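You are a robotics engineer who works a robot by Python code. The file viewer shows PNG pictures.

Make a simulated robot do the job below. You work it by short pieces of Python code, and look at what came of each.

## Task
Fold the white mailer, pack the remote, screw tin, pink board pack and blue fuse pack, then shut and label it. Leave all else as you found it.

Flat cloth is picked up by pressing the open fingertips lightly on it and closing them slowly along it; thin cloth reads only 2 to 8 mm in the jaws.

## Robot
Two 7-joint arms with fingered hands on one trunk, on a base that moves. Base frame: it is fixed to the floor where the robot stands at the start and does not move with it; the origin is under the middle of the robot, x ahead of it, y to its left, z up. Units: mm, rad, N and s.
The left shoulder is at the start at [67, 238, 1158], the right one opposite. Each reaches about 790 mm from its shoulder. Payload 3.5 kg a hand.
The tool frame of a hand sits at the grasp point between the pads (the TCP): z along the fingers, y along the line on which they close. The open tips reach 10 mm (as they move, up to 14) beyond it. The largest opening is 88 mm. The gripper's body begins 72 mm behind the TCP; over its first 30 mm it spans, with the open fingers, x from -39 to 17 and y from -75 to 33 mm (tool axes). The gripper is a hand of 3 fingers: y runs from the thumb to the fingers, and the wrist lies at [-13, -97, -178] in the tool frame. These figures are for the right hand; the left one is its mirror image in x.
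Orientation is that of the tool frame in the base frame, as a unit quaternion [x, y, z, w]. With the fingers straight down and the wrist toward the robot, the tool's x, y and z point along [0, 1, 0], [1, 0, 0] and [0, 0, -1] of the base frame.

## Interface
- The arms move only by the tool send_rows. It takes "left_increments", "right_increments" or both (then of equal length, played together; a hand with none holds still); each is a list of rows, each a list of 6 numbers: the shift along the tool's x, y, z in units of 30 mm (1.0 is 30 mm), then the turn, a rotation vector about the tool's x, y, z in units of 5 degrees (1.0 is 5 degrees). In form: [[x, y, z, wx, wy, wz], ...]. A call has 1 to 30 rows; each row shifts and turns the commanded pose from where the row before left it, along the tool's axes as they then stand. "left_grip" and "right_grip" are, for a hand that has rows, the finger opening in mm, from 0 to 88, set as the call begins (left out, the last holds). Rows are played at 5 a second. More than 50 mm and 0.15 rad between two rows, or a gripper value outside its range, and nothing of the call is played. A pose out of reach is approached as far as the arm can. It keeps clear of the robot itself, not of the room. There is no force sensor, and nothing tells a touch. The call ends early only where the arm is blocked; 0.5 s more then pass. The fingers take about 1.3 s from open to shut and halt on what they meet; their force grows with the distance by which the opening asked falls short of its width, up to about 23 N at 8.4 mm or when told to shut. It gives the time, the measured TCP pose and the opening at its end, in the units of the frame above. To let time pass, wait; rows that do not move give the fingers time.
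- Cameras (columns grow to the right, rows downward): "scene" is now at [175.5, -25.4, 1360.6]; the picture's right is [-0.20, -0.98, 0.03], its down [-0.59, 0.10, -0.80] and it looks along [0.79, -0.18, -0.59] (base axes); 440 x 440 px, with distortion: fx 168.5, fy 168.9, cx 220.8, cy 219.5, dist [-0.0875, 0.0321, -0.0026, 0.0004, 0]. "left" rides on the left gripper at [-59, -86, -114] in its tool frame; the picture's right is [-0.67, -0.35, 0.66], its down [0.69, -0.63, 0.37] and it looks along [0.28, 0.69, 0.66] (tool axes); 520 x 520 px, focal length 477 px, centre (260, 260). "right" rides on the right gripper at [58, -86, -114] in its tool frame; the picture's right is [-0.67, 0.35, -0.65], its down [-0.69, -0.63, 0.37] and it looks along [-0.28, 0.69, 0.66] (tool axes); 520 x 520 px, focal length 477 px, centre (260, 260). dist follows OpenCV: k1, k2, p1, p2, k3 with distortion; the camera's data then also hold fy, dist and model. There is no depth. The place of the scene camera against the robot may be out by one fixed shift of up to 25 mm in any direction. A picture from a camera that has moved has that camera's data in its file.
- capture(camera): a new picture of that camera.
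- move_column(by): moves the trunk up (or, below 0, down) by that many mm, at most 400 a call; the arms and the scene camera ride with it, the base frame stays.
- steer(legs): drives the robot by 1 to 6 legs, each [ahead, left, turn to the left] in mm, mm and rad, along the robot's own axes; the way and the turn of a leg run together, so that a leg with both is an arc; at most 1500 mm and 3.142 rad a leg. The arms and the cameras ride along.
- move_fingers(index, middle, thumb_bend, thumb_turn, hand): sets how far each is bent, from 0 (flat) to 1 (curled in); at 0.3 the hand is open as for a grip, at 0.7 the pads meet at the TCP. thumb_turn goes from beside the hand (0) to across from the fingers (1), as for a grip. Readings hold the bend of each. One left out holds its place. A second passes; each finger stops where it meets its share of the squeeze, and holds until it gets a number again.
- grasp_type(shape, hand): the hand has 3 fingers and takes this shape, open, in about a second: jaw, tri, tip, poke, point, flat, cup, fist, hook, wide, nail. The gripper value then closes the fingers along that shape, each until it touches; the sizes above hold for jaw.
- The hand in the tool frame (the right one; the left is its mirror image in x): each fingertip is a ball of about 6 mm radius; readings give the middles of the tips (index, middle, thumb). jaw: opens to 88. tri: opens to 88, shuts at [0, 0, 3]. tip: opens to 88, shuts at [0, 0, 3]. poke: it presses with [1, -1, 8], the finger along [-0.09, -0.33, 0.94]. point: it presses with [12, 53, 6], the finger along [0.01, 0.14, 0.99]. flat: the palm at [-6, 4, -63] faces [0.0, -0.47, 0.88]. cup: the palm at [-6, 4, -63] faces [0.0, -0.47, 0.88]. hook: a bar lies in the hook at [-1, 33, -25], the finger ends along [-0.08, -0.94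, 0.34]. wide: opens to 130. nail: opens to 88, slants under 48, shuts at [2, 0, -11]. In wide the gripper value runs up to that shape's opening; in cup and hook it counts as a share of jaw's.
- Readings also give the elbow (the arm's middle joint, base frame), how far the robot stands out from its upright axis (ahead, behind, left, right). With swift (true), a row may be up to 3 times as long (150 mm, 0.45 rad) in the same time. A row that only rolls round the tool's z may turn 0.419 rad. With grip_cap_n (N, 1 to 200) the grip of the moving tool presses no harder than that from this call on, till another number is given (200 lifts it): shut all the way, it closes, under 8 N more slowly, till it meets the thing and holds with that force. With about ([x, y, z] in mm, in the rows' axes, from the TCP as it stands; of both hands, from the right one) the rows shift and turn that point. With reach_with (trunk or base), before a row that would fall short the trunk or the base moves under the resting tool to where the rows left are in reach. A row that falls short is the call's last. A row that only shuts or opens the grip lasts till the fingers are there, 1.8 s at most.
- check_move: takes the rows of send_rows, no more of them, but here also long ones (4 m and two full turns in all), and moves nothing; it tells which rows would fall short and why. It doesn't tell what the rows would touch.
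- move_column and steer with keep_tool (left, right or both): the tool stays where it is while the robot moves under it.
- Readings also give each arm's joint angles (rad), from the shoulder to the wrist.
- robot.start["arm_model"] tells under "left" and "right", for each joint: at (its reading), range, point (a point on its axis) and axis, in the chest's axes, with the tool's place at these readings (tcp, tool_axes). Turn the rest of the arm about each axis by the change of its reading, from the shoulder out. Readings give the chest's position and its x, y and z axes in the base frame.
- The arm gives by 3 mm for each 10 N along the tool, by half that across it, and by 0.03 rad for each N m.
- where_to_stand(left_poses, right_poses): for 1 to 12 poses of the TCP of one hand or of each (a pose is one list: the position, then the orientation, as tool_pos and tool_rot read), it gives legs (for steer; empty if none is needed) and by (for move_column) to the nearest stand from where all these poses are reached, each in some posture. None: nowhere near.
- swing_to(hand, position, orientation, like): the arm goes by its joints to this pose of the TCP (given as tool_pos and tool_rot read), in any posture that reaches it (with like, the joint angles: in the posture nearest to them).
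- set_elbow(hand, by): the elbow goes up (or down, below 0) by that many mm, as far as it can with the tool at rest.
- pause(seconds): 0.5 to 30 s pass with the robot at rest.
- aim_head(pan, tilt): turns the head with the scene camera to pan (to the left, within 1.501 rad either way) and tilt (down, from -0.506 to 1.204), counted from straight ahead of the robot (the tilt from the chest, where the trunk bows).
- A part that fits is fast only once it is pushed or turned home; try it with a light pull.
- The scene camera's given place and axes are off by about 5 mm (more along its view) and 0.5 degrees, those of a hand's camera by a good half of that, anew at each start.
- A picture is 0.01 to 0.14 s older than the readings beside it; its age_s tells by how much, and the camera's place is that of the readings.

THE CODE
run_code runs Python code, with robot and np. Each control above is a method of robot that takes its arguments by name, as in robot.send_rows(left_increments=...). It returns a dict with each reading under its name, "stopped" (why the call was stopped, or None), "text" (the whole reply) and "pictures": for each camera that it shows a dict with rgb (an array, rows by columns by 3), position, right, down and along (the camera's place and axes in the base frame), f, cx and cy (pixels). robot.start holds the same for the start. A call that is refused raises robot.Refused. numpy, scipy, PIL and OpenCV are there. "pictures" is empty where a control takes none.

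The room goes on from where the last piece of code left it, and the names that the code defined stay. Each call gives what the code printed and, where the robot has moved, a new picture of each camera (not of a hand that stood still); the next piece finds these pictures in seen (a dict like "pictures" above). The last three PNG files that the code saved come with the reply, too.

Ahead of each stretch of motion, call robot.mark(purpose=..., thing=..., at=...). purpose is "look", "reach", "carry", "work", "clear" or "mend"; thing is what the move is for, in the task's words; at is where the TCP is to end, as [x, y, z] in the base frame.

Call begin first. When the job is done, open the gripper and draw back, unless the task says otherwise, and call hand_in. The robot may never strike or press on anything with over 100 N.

Request:
begin()

```text
The code runs in /workdir/runs/start0.
time: 0.0
left_tool_pos: [550.5, 104.1, 1028.7]
left_tool_rot: [0.707, 0.707, 0.0, -0.001]
left_opening: 87.8
left_shape: jaw
left_bend: [0.3, 0.3, 0.3, 0.97]
left_fingertips: [[-4.9, 49.3, 1.7], [9.6, 50.1, 2.9], [0.1, -49.8, 1.3]]
left_joint angles: [1.016, -0.23, 0.168, 1.827, 0.682, -2.581, 1.056]
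left_elbow: [280.8, 128.3, 975.2]
right_tool_pos: [453.3, -310.2, 1003.8]
right_tool_rot: [0.707, 0.707, 0.0, 0.0]
right_opening: 87.4
right_shape: jaw
right_bend: [0.3, 0.3, 0.3, 0.97]
right_fingertips: [[4.7, 49.3, 2.3], [-8.9, 50.6, 3.5], [0.5, -50.5, 0.7]]
right_joint angles: [0.543, 0.794, 0.126, 2.246, 1.716, -2.447, 1.463]
right_elbow: [198.1, -441.6, 975.5]
trunk travel left (down, up): [-232.0, 222.0]
robot x, y, heading: [-1.1, 1.6, 0.0]
stands out: [615.0, 230.0, 316.0, 519.0]
chest position: [13.1, -1.6, 1156.0]
chest axes: [[0.991, 0.0002, -0.1341], [0.0, 1.0, 0.0012], [0.1341, -0.0012, 0.991]]
head pan, tilt: [-0.206, 0.503]
at 0 s; pictures: scene, right, left
```

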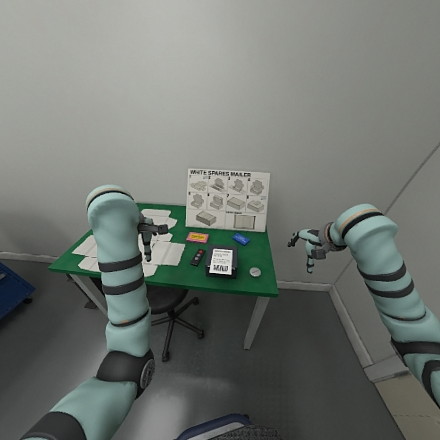

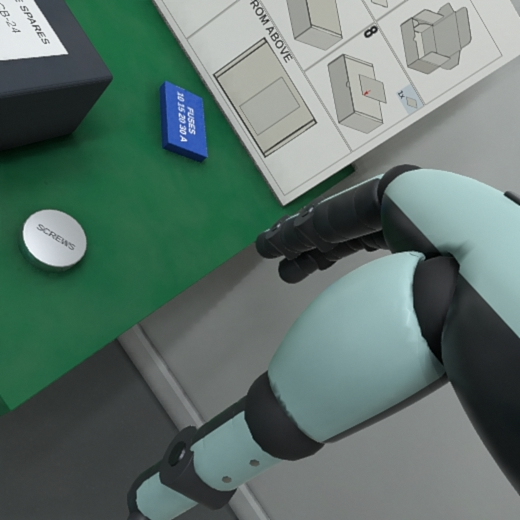

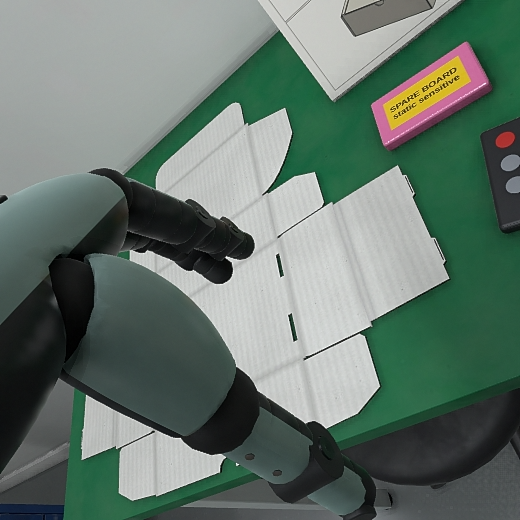

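```python
from PIL import Image
import cv2, json
print(robot.start.keys())
print(robot.start['text'])
print(robot.start['arm_model'])
P=robot.start['pictures']
for k,v in P.items():
    print(k,{a:b for a,b in v.items() if a!='rgb'})
im=Image.fromarray(P['scene']['rgb']).crop((40,150,300,310)).resize((1560,960),Image.LANCZOS); im.save('s0.png')
Image.fromarray(P['right']['rgb']).resize((1040,1040),Image.LANCZOS).save('r0.png')
Image.fromarray(P['left']['rgb']).resize((1040,1040),Image.LANCZOS).save('l0.png')
print([m for m in dir(robot) if not m.startswith('_')])
```

```text
dict_keys(['stopped', 'text', 'time', 'left_tool_pos', 'left_tool_rot', 'left_opening', 'left_shape', 'left_bend', 'left_fingertips', 'left_joint angles', 'left_elbow', 'right_tool_pos', 'right_tool_rot', 'right_opening', 'right_shape', 'right_bend', 'right_fingertips', 'right_joint angles', 'right_elbow', 'trunk travel left (down, up)', 'robot x, y, heading', 'stands out', 'chest position', 'chest axes', 'head pan, tilt', 'pictures', 'arm_model'])
time: 0.0
left_tool_pos: [550.5, 104.1, 1028.7]
left_tool_rot: [0.707, 0.707, 0.0, -0.001]
left_opening: 87.8
left_shape: jaw
left_bend: [0.3, 0.3, 0.3, 0.97]
left_fingertips: [[-4.9, 49.3, 1.7], [9.6, 50.1, 2.9], [0.1, -49.8, 1.3]]
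left_joint angles: [1.016, -0.23, 0.168, 1.827, 0.682, -2.581, 1.056]
left_elbow: [280.8, 128.3, 975.2]
right_tool_pos: [453.3, -310.2, 1003.8]
right_tool_rot: [0.707, 0.707, 0.0, 0.0]
right_opening: 87.4
right_shape: jaw
right_bend: [0.3, 0.3, 0.3, 0.97]
right_fingertips: [[4.7, 49.3, 2.3], [-8.9, 50.6, 3.5], [0.5, -50.5, 0.7]]
right_joint angles: [0.543, 0.794, 0.126, 2.246, 1.716, -2.447, 1.463]
right_elbow: [198.1, -441.6, 975.5]
trunk travel left (down, up): [-232.0, 222.0]
robot x, y, heading: [-1.1, 1.6, 0.0]
stands out: [615.0, 230.0, 316.0, 519.0]
chest position: [13.1, -1.6, 1156.0]
chest axes: [[0.991, 0.0002, -0.1341], [0.0, 1.0, 0.0012], [0.1341, -0.0012, 0.991]]
head pan, tilt: [-0.206, 0.503]
{'left': {'at': [1.01631, -0.22951, 0.16808, 1.82666, 0.68173, -2.58204, 1.05523], 'range': [[-1.15192, 2.96706], [-0.40143, 2.56563], [-2.56563, 2.56563], [0.03491, 2.51327], [-2.86234, 2.86234], [-2.86234, 2.86234], [-3.00197, 3.00197]], 'point': [[36.4, 174.5, 0.6], [53.3, 239.1, 9.6], [119.8, 207.5, -42.8], [291.8, 131.1, -142.1], [351.7, 120.3, -67.9], [426.2, 119.5, 111.6], [464.9, 119.4, 72.6]], 'axis': [[0.0007, -0.9557, -0.2943], [0.524, -0.2503, 0.8141], [-0.7354, 0.3492, 0.5807], [-0.3359, -0.9322, 0.1351], [-0.3832, 0.0042, -0.9237], [-0.887, -0.4271, -0.1755], [-0.7047, 0.0009, 0.7095]], 'slides': [False, False, False, False, False, False, False], 'tcp': [546.3, 106.6, -51.4], 'tool_axes': [[0.0, 1.0, -0.0013], [0.9907, 0.0002, 0.1358], [0.1358, -0.0013, -0.9907]]}, 'right': {'at': [0.54315, 0.79412, 0.12636, 2.24554, 1.71583, -2.44643, 1.46293], 'range': [[-1.15192, 2.96706], [-0.40143, 2.56563], [-2.56563, 2.56563], [0.03491, 2.51327], [-2.86234, 2.86234], [-2.86234, 2.86234], [-3.00197, 3.00197]], 'point': [[36.4, -171.6, 1.1], [46.6, -238.1, 3.9], [87.9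, -299.2, -48.3], [207.7, -440.1, -153.5], [265.0, -411.2, -82.1], [333.5, -319.7, 75.1], [372.3, -319.8, 36.1]], 'axis': [[-0.001, -0.955, 0.2967], [-0.8546, -0.1532, -0.4961], [0.4567, -0.6766, -0.5777], [-0.3529, -0.7338, 0.5804], [0.3524, 0.4704, 0.809], [0.9631, -0.0927, 0.2527], [0.7052, -0.0011, -0.709]], 'slides': [False, False, False, False, False, False, False], 'tcp': [453.8, -307.3, -87.8], 'tool_axes': [[-0.0001, 1.0, -0.0017], [0.9906, 0.0003, 0.1365], [0.1365, -0.0017, -0.9906]]}}
scene {'position': array([ 175.5,  -25.4, 1360.6]), 'right': array([-0.2029, -0.9789,  0.0262]), 'down': array([-0.5852,  0.0997, -0.8048]), 'along': array([ 0.7851, -0.1786, -0.593 ]), 'f': 168.5, 'cx': 220.8, 'cy': 219.5, 'fy': 168.9, 'dist': array([-0.0875,  0.0321, -0.0026,  0.0004,  0.    ]), 'model': 'radial', 'age_s': 0.089}
right {'position': array([ 367.4, -250.4, 1120.4]), 'right': array([ 0.3487, -0.6704,  0.655 ]), 'down': array([-0.6296, -0.6852, -0.3662]), 'along': array([ 0.6943, -0.2847, -0.661 ]), 'f': 477.2, 'cx': 260.0, 'cy': 260.0, 'age_s': 0.066}
left {'position': array([ 464.6,   44.5, 1143.1]), 'right': array([-0.3493, -0.6692, -0.6557]), 'down': array([-0.6291,  0.6863, -0.3653]), 'along': array([ 0.6944,  0.2849, -0.6608]), 'f': 477.2, 'cx': 260.0, 'cy': 260.0, 'age_s': 0.092}
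['Refused', 'start']
at 0 s; pictures: s0.png, r0.png, l0.png
```

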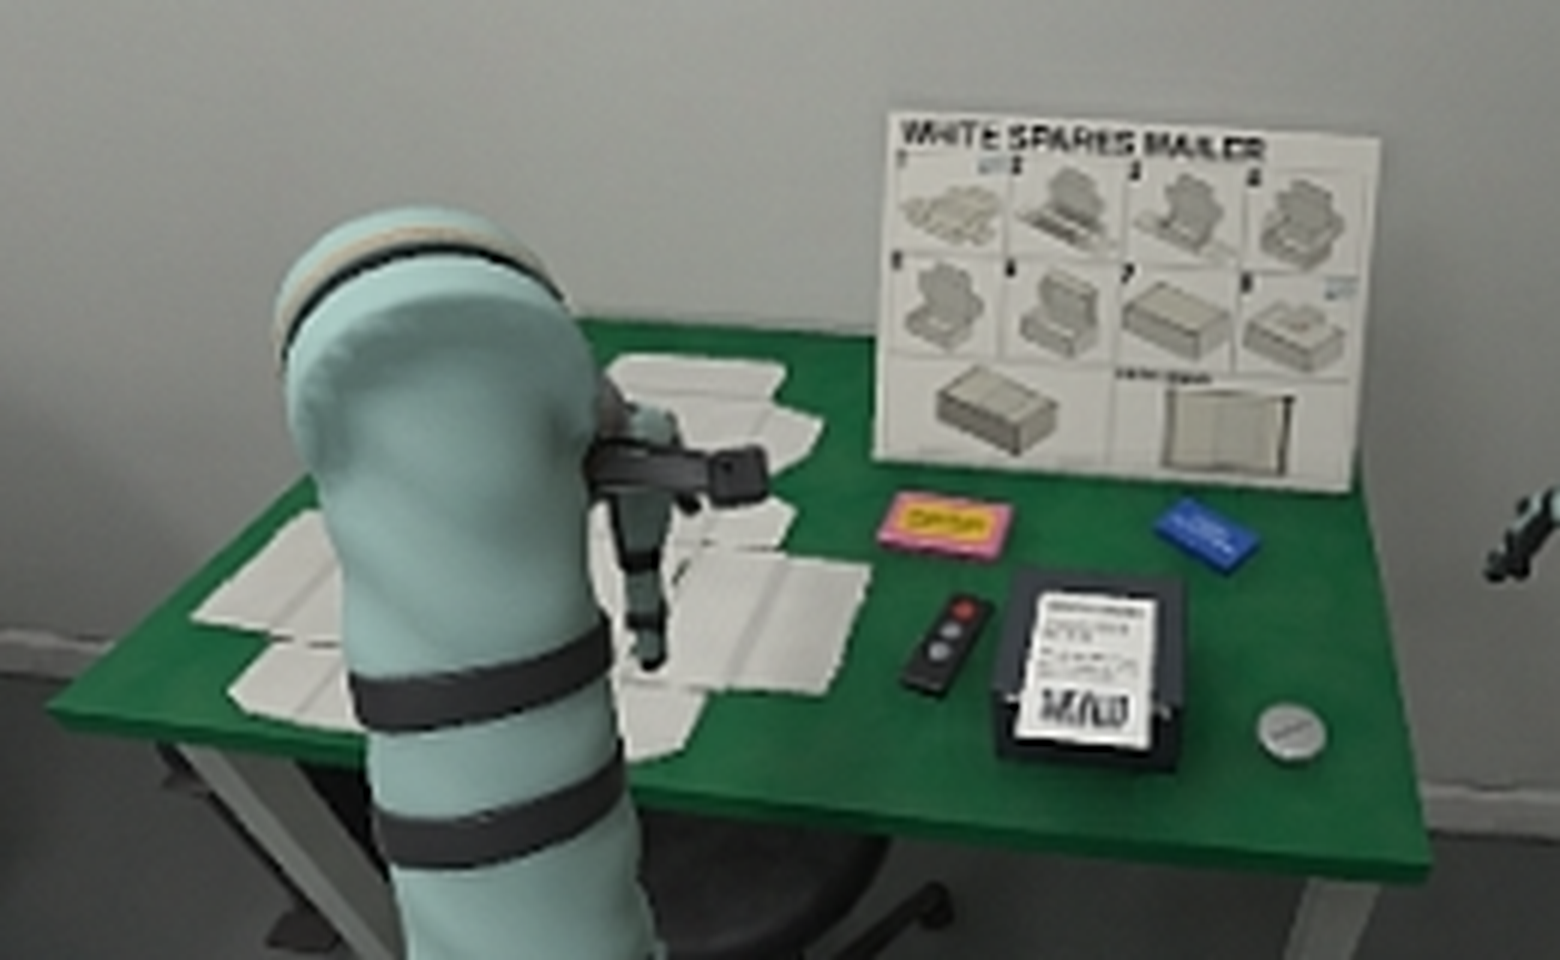

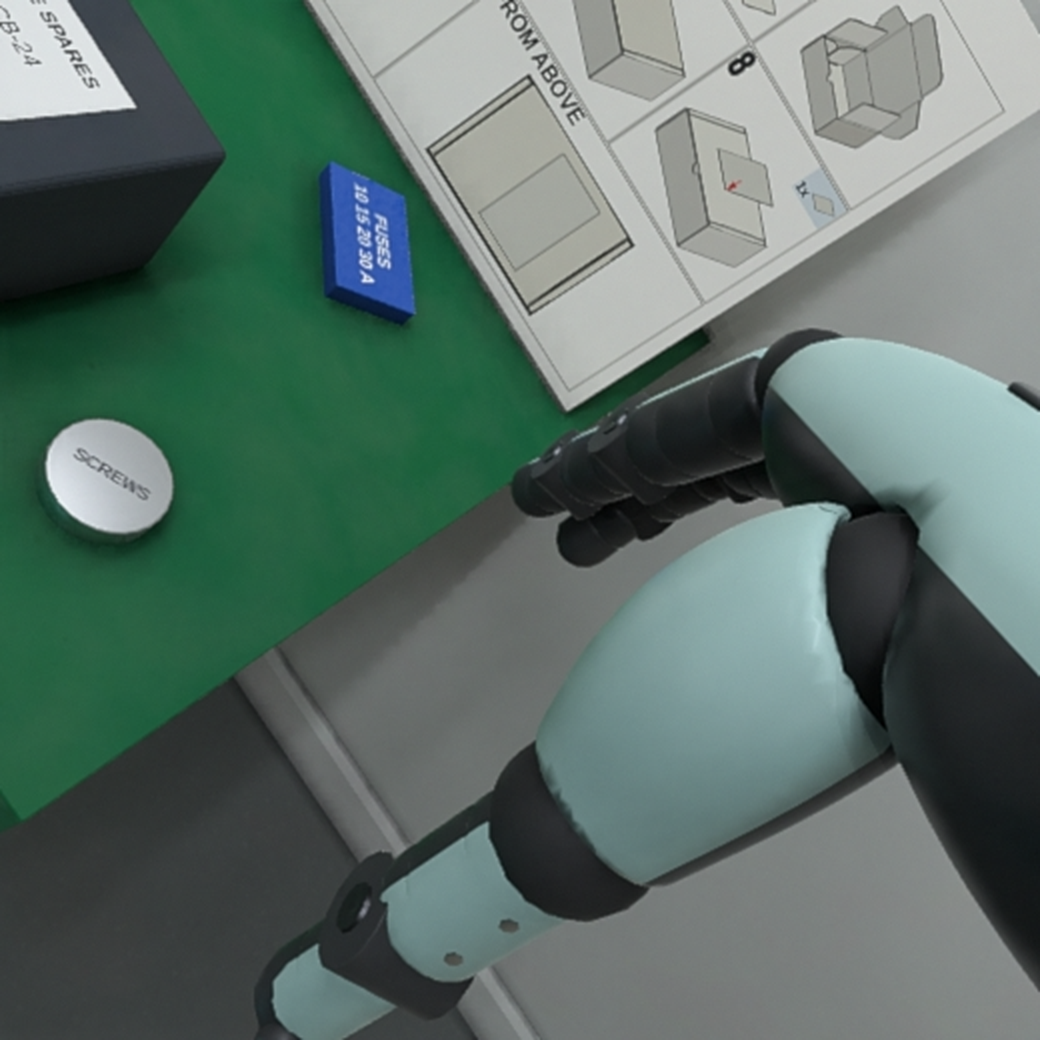

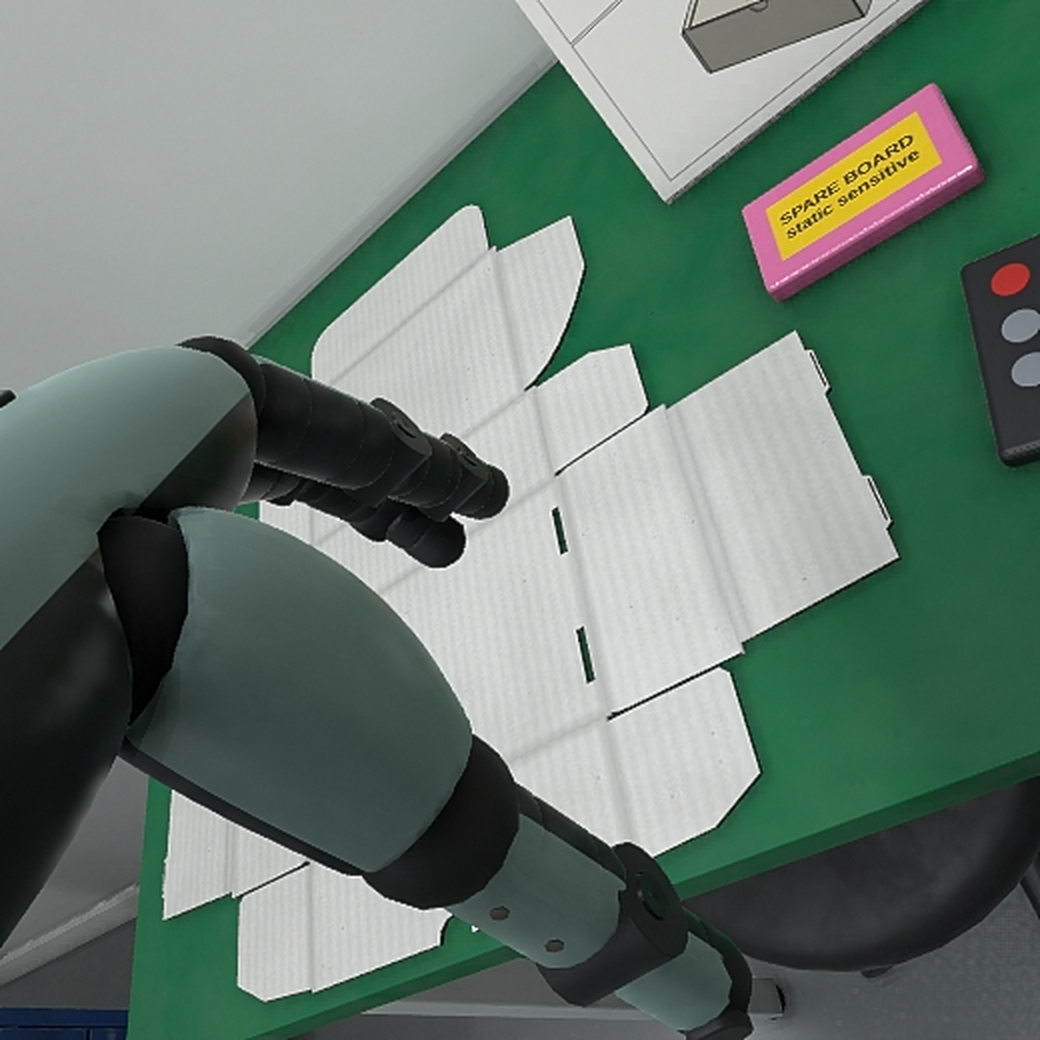

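```python
from scipy.spatial.transform import Rotation as Rot
np.set_printoptions(precision=1,suppress=True,linewidth=160)
def KD(c):
    K=np.array([[c['f'],0,c['cx']],[0,c.get('fy',c['f']),c['cy']],[0,0,1.]])
    D=np.array(c.get('dist',np.zeros(5)),float)
    return K,D
def Rc(c):
    M=np.stack([c['right'],c['down'],c['along']],1).astype(float)
    U,_,Vt=np.linalg.svd(M); return U@Vt
def ray(c,u,v):
    K,D=KD(c)
    p=cv2.undistortPointsIter(np.array([[[u,v]]],float),K,D,None,None,(cv2.TERM_CRITERIA_COUNT|cv2.TERM_CRITERIA_EPS,100,1e-9))[0,0]
    d=Rc(c)@np.array([p[0],p[1],1]); return np.array(c['position'],float),d/np.linalg.norm(d)
def onz(c,u,v,z):
    o,d=ray(c,u,v); return o+d*(z-o[2])/d[2]
def proj(c,X):
    X=np.atleast_2d(np.array(X,float)); K,D=KD(c)
    Y=(X-c['position'])@Rc(c)
    x=Y[:,0]/Y[:,2]; y=Y[:,1]/Y[:,2]; r2=x*x+y*y
    k1,k2,p1,p2,k3=D; rad=1+k1*r2+k2*r2*r2+k3*r2**3
    xd=x*rad+2*p1*x*y+p2*(r2+2*x*x); yd=y*rad+p1*(r2+2*y*y)+2*p2*x*y
    out=np.stack([K[0,0]*xd+K[0,2],K[1,1]*yd+K[1,2]],1)
    out[Y[:,2]<=1]=-1e5
    return out
def tri(*obs):
    A=np.zeros((3,3));b=np.zeros(3);rs=[]
    for c,u,v in obs:
        o,d=ray(c,u,v);M=np.eye(3)-np.outer(d,d);A+=M;b+=M@o;rs.append((o,M))
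    X=np.linalg.solve(A,b); return X,[round(float(np.linalg.norm(M@(X-o))),1) for o,M in rs]
S0,R0,L0=P['scene'],P['right'],P['left']
def s(u,v): return (S0,40+(u+.5)/6-.5,150+(v+.5)/6-.5)
def l(u,v): return (L0,(u+.5)/2-.5,(v+.5)/2-.5)
def r(u,v): return (R0,(u+.5)/2-.5,(v+.5)/2-.5)
print('inner flap far',tri(s(872,565),l(795,331)))
print('inner flap near',tri(s(828,694),l(899,558)))
print('dust',tri(s(824,418),l(571,216)))
print('left inner near',tri(s(190,618),l(164,918)))
print('red',tri(s(963,608),l(1010,279)))
print('board bl',tri(s(874,460),l(668,203)))
print('board br',tri(s(1351,492),r(567,411)))
print('tin',tri(s(1292,730),r(108,477)))
print('table corner',tri(s(1432,865),r(20,822)))
print('fuse',tri(s(1208,532),r(371,235)))
```

```text
inner flap far (array([915.9,  18.4, 652.1]), [2.7, 2.7])
inner flap near (array([716.9,  62. , 701.8]), [4.7, 4.7])
dust (array([1015.8,   58. ,  770.1]), [9.5, 9.5])
left inner near (array([782. , 513.4, 811.8]), [7.9, 7.9])
red (array([770.2, -59.7, 729.7]), [2.5, 2.5])
board bl (array([1015.5,   11.2,  714.9]), [10.6, 10.6])
board br (array([ 701.2, -352. ,  869.9]), [0.3, 0.3])
tin (array([ 529.1, -240.5,  845.4]), [6.8, 6.8])
table corner (array([ 443.1, -295.5,  815.7]), [10.1, 10.1])
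fuse (array([ 697.2, -239.2,  855.6]), [3.5, 3.5])
at 0 s; pictures: none, as the robot has not moved
```

```python
def ortho(c,z,x0,x1,y0,y1,sc=1.0,grid=50):
    # image: up = +x, left = +y
    H=int((x1-x0)*sc);W=int((y1-y0)*sc)
    xs=x1-(np.arange(H)+.5)/sc; ys=y1-(np.arange(W)+.5)/sc
    X,Y=np.meshgrid(xs,ys,indexing='ij')
    uv=proj(c,np.stack([X.ravel(),Y.ravel(),np.full(X.size,z)],1)).astype(np.float32)
    im=cv2.remap(np.ascontiguousarray(c['rgb']),uv[:,0].reshape(H,W),uv[:,1].reshape(H,W),cv2.INTER_CUBIC)
    if grid:
        ov=im.copy()
        for x in np.arange(np.ceil(x0/grid)*grid,x1,grid):
            v=int((x1-x)*sc); cv2.line(ov,(0,v),(W,v),(255,255,0),1); cv2.putText(im,str(int(x)),(2,v-2),0,0.4,(255,60,60),1);cv2.putText(ov,str(int(x)),(2,v-2),0,0.4,(255,60,60),1)
        for y in np.arange(np.ceil(y0/grid)*grid,y1,grid):
            u=int((y1-y)*sc); cv2.line(ov,(u,0),(u,H),(255,255,0),1); cv2.putText(im,str(int(y)),(u+2,12),0,0.4,(255,60,60),1);cv2.putText(ov,str(int(y)),(u+2,12),0,0.4,(255,60,60),1)
        im=cv2.addWeighted(im,0.75,ov,0.25,0)
    return im
def sv(n,im): Image.fromarray(im).save(n)
z=830
sv('a.png',ortho(S0,z,350,1100,-450,700,1.2))
a=ortho(L0,z,350,1100,-450,700,1.2); b=ortho(R0,z,350,1100,-450,700,1.2)
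sv('b.png',np.maximum(a,b))
```

```text
at 0 s; pictures: a.png, b.png
```

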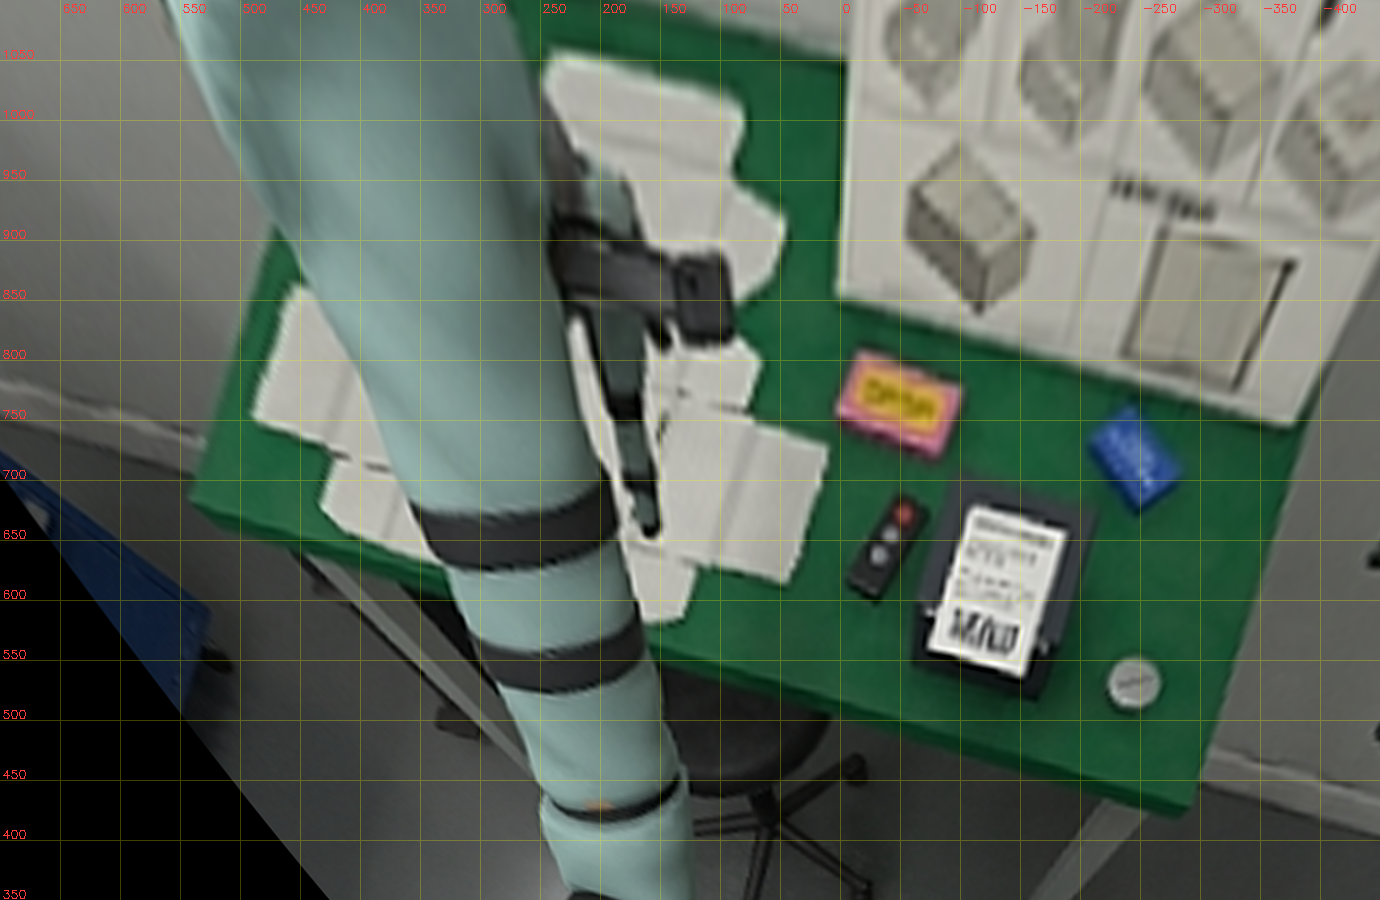

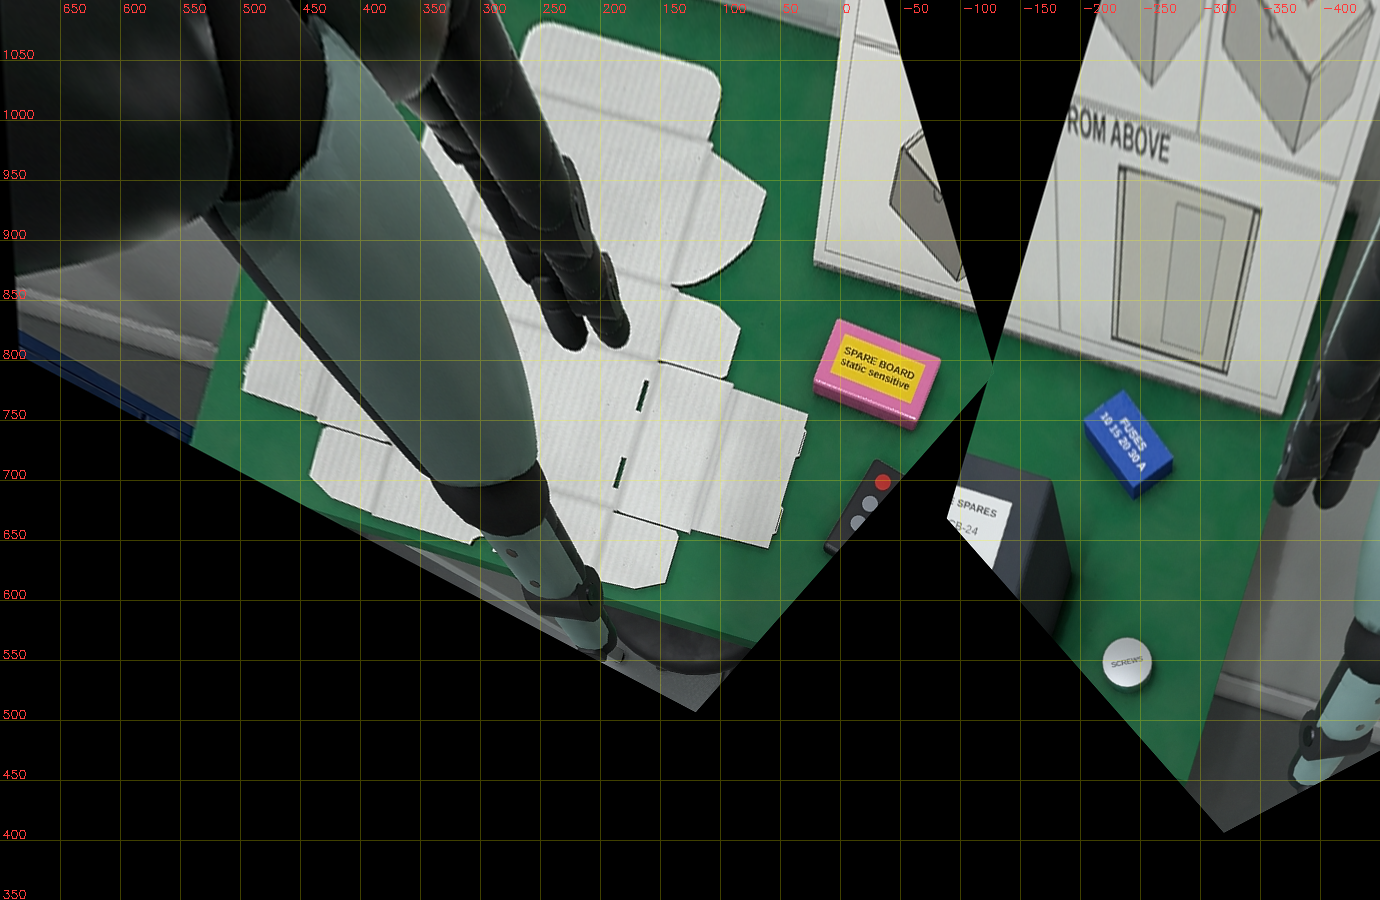

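```python
sv('a.png',ortho(S0,50,-200,1400,-800,1000,0.6,100))
sv('b.png',np.array(Image.fromarray(S0['rgb']).crop((60,250,340,440)).resize((1400,950),Image.LANCZOS)))
sv('c.png',ortho(S0,480,200,1200,-400,700,1,100))
```

```text
at 0 s; pictures: a.png, b.png, c.png
```

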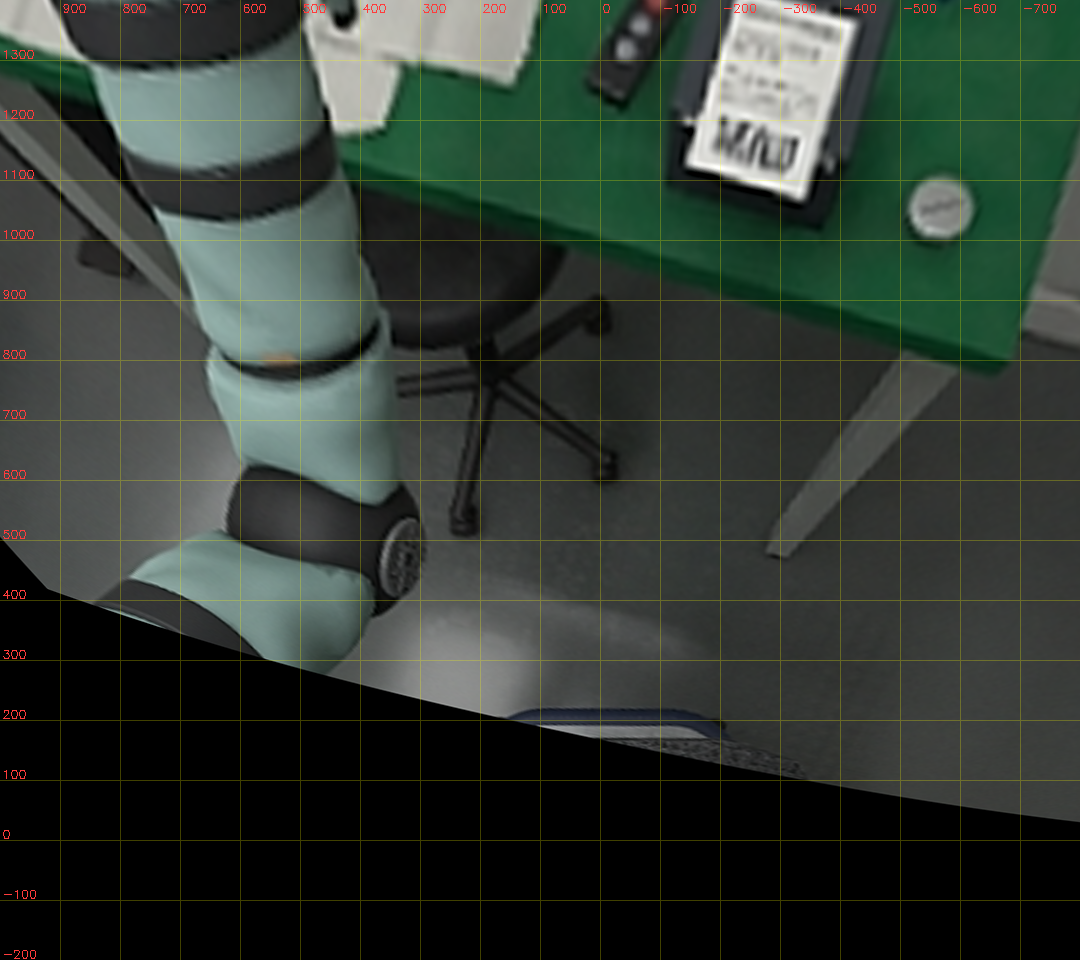

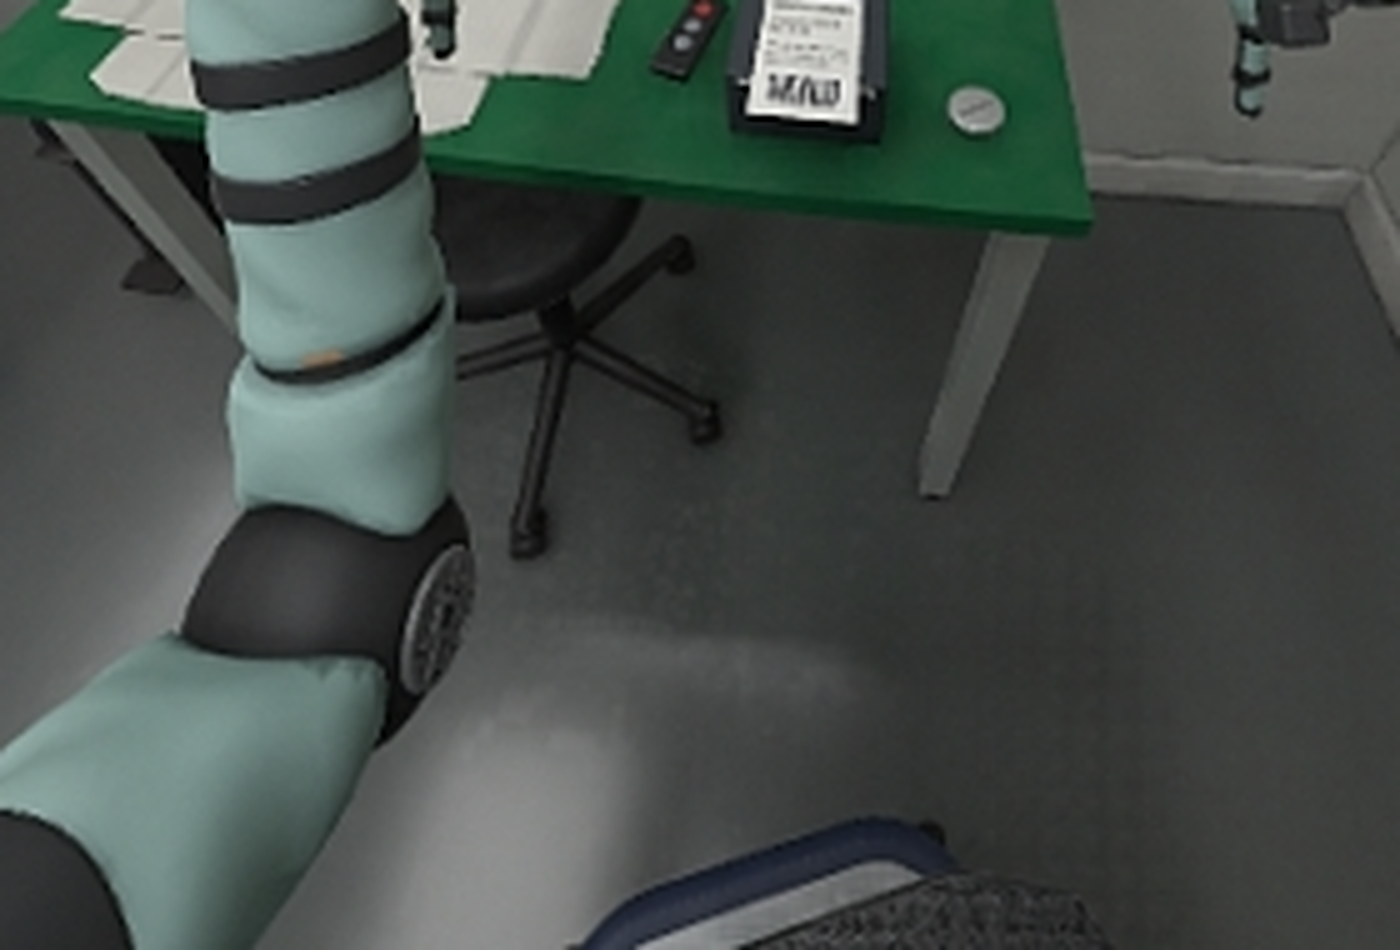

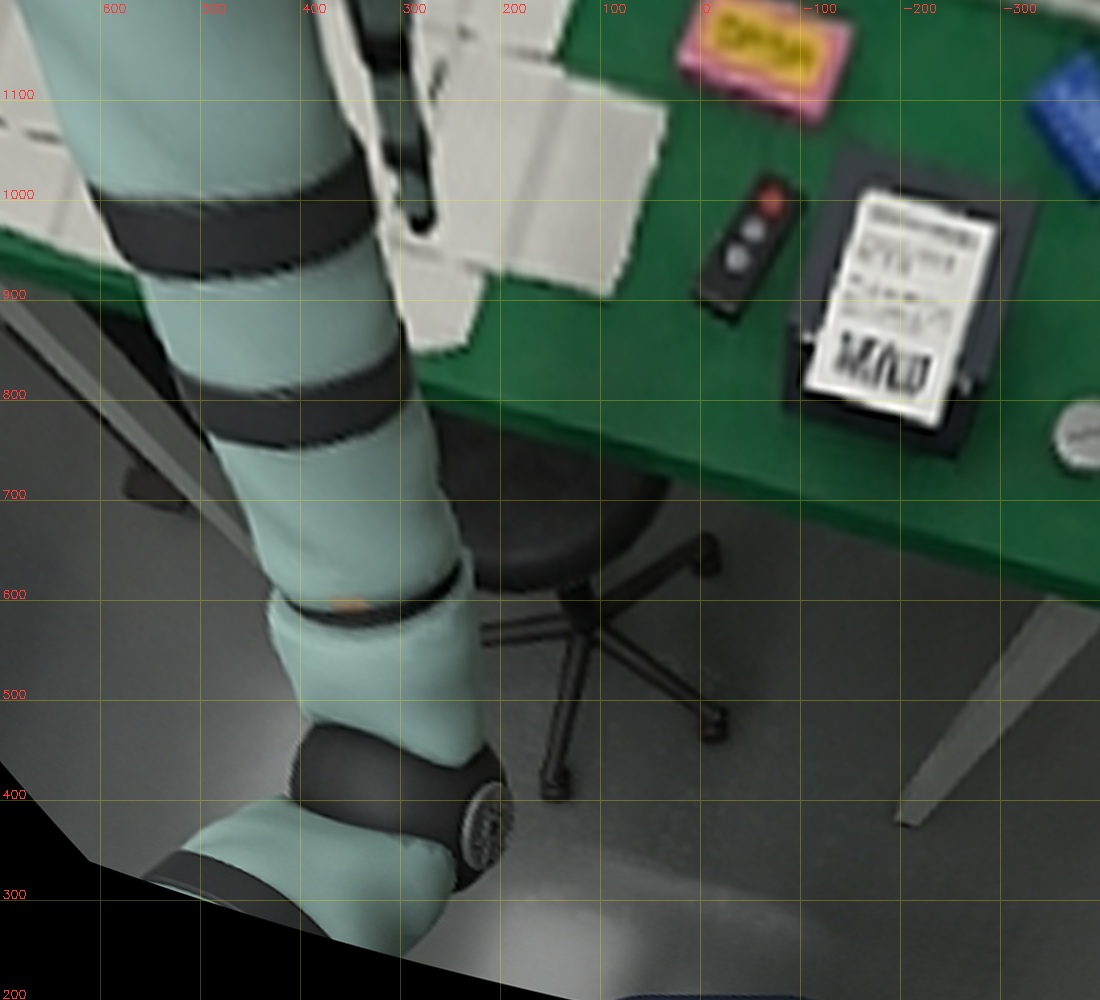

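```python
robot.mark(purpose="reach",thing="white mailer",at=[850,345,1029])
res=robot.steer(legs=[[228,447,-0.29]])
print(res['text'])
```

```text
time: 4.2
left_tool_pos: [845.9, 350.2, 1029.0]
left_tool_rot: [0.804, 0.595, 0.0, -0.001]
left_opening: 87.8
left_shape: jaw
left_bend: [0.3, 0.3, 0.3, 0.97]
left_fingertips: [[-4.9, 49.3, 1.7], [9.6, 50.1, 2.9], [0.1, -49.8, 1.3]]
left_joint angles: [1.007, -0.175, 0.119, 1.826, 0.785, -2.628, 1.154]
left_elbow: [605.6, 462.6, 973.1]
right_tool_pos: [632.3, -17.0, 1004.7]
right_tool_rot: [0.804, 0.595, 0.0, 0.0]
right_opening: 87.5
right_shape: jaw
right_bend: [0.3, 0.3, 0.3, 0.97]
right_fingertips: [[4.7, 49.3, 2.3], [-8.9, 50.6, 3.5], [0.5, -50.5, 0.7]]
right_joint angles: [0.541, 0.794, 0.127, 2.244, 1.716, -2.445, 1.461]
right_elbow: [348.6, -67.8, 975.8]
trunk travel left (down, up): [-233.0, 222.0]
robot x, y, heading: [284.5, 414.6, -0.297]
stands out: [615.0, 254.0, 314.0, 519.0]
chest position: [300.6, 406.8, 1157.1]
chest axes: [[0.9477, -0.2898, -0.1337], [0.2926, 0.9562, 0.0012], [0.1275, -0.0402, 0.991]]
head pan, tilt: [-0.206, 0.503]
at 4 s; pictures: scene, right, left
```

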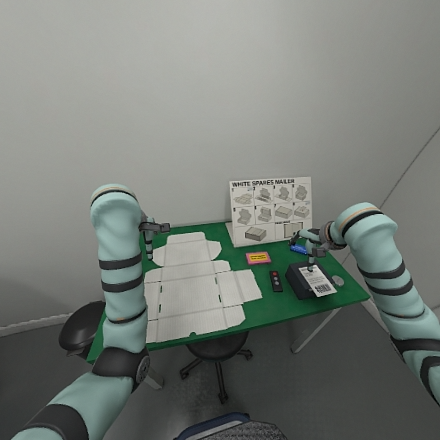

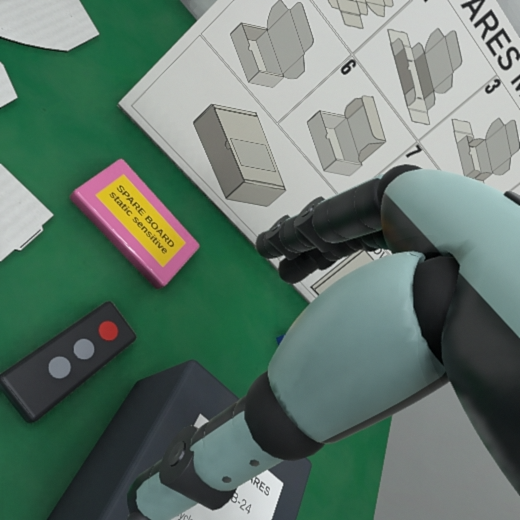

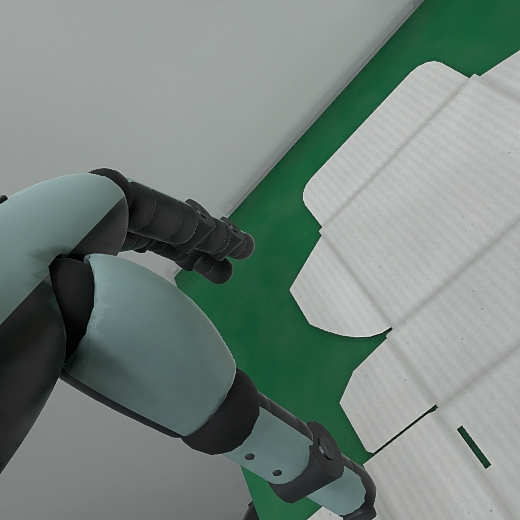

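```python
S1,R1,L1=seen['scene'],seen['right'],seen['left']
def up(c,n,box=None,k=2):
    im=Image.fromarray(c['rgb'])
    if box: im=im.crop(box)
    im.resize((im.width*k,im.height*k),Image.LANCZOS).save(n)
up(R1,'a.png',None,3); up(L1,'b.png'); up(S1,'c.png',(60,160,390,400),5)
for c in (S1,R1,L1): print({a:b for a,b in c.items() if a!='rgb'})
```

```text
{'position': array([ 449.3,  336. , 1361.1]), 'right': array([-0.5, -0.9,  0. ]), 'down': array([-0.5,  0.3, -0.8]), 'along': array([ 0.7, -0.4, -0.6]), 'f': 168.5, 'cx': 220.8, 'cy': 219.5, 'fy': 168.9, 'dist': array([-0.1,  0. , -0. ,  0. ,  0. ]), 'model': 'radial', 'age_s': 0.082}
{'position': array([ 567.8,   64.1, 1118.9]), 'right': array([ 0.1, -0.7,  0.7]), 'down': array([-0.8, -0.5, -0.4]), 'along': array([ 0.6, -0.5, -0.7]), 'f': 477.2, 'cx': 260.0, 'cy': 260.0, 'age_s': 0.092}
{'position': array([ 745.5,  318.5, 1142.9]), 'right': array([-0.5, -0.5, -0.7]), 'down': array([-0.4,  0.8, -0.4]), 'along': array([ 0.7,  0.1, -0.7]), 'f': 477.2, 'cx': 260.0, 'cy': 260.0, 'age_s': 0.085}
at 4 s; pictures: a.png, b.png, c.png
```

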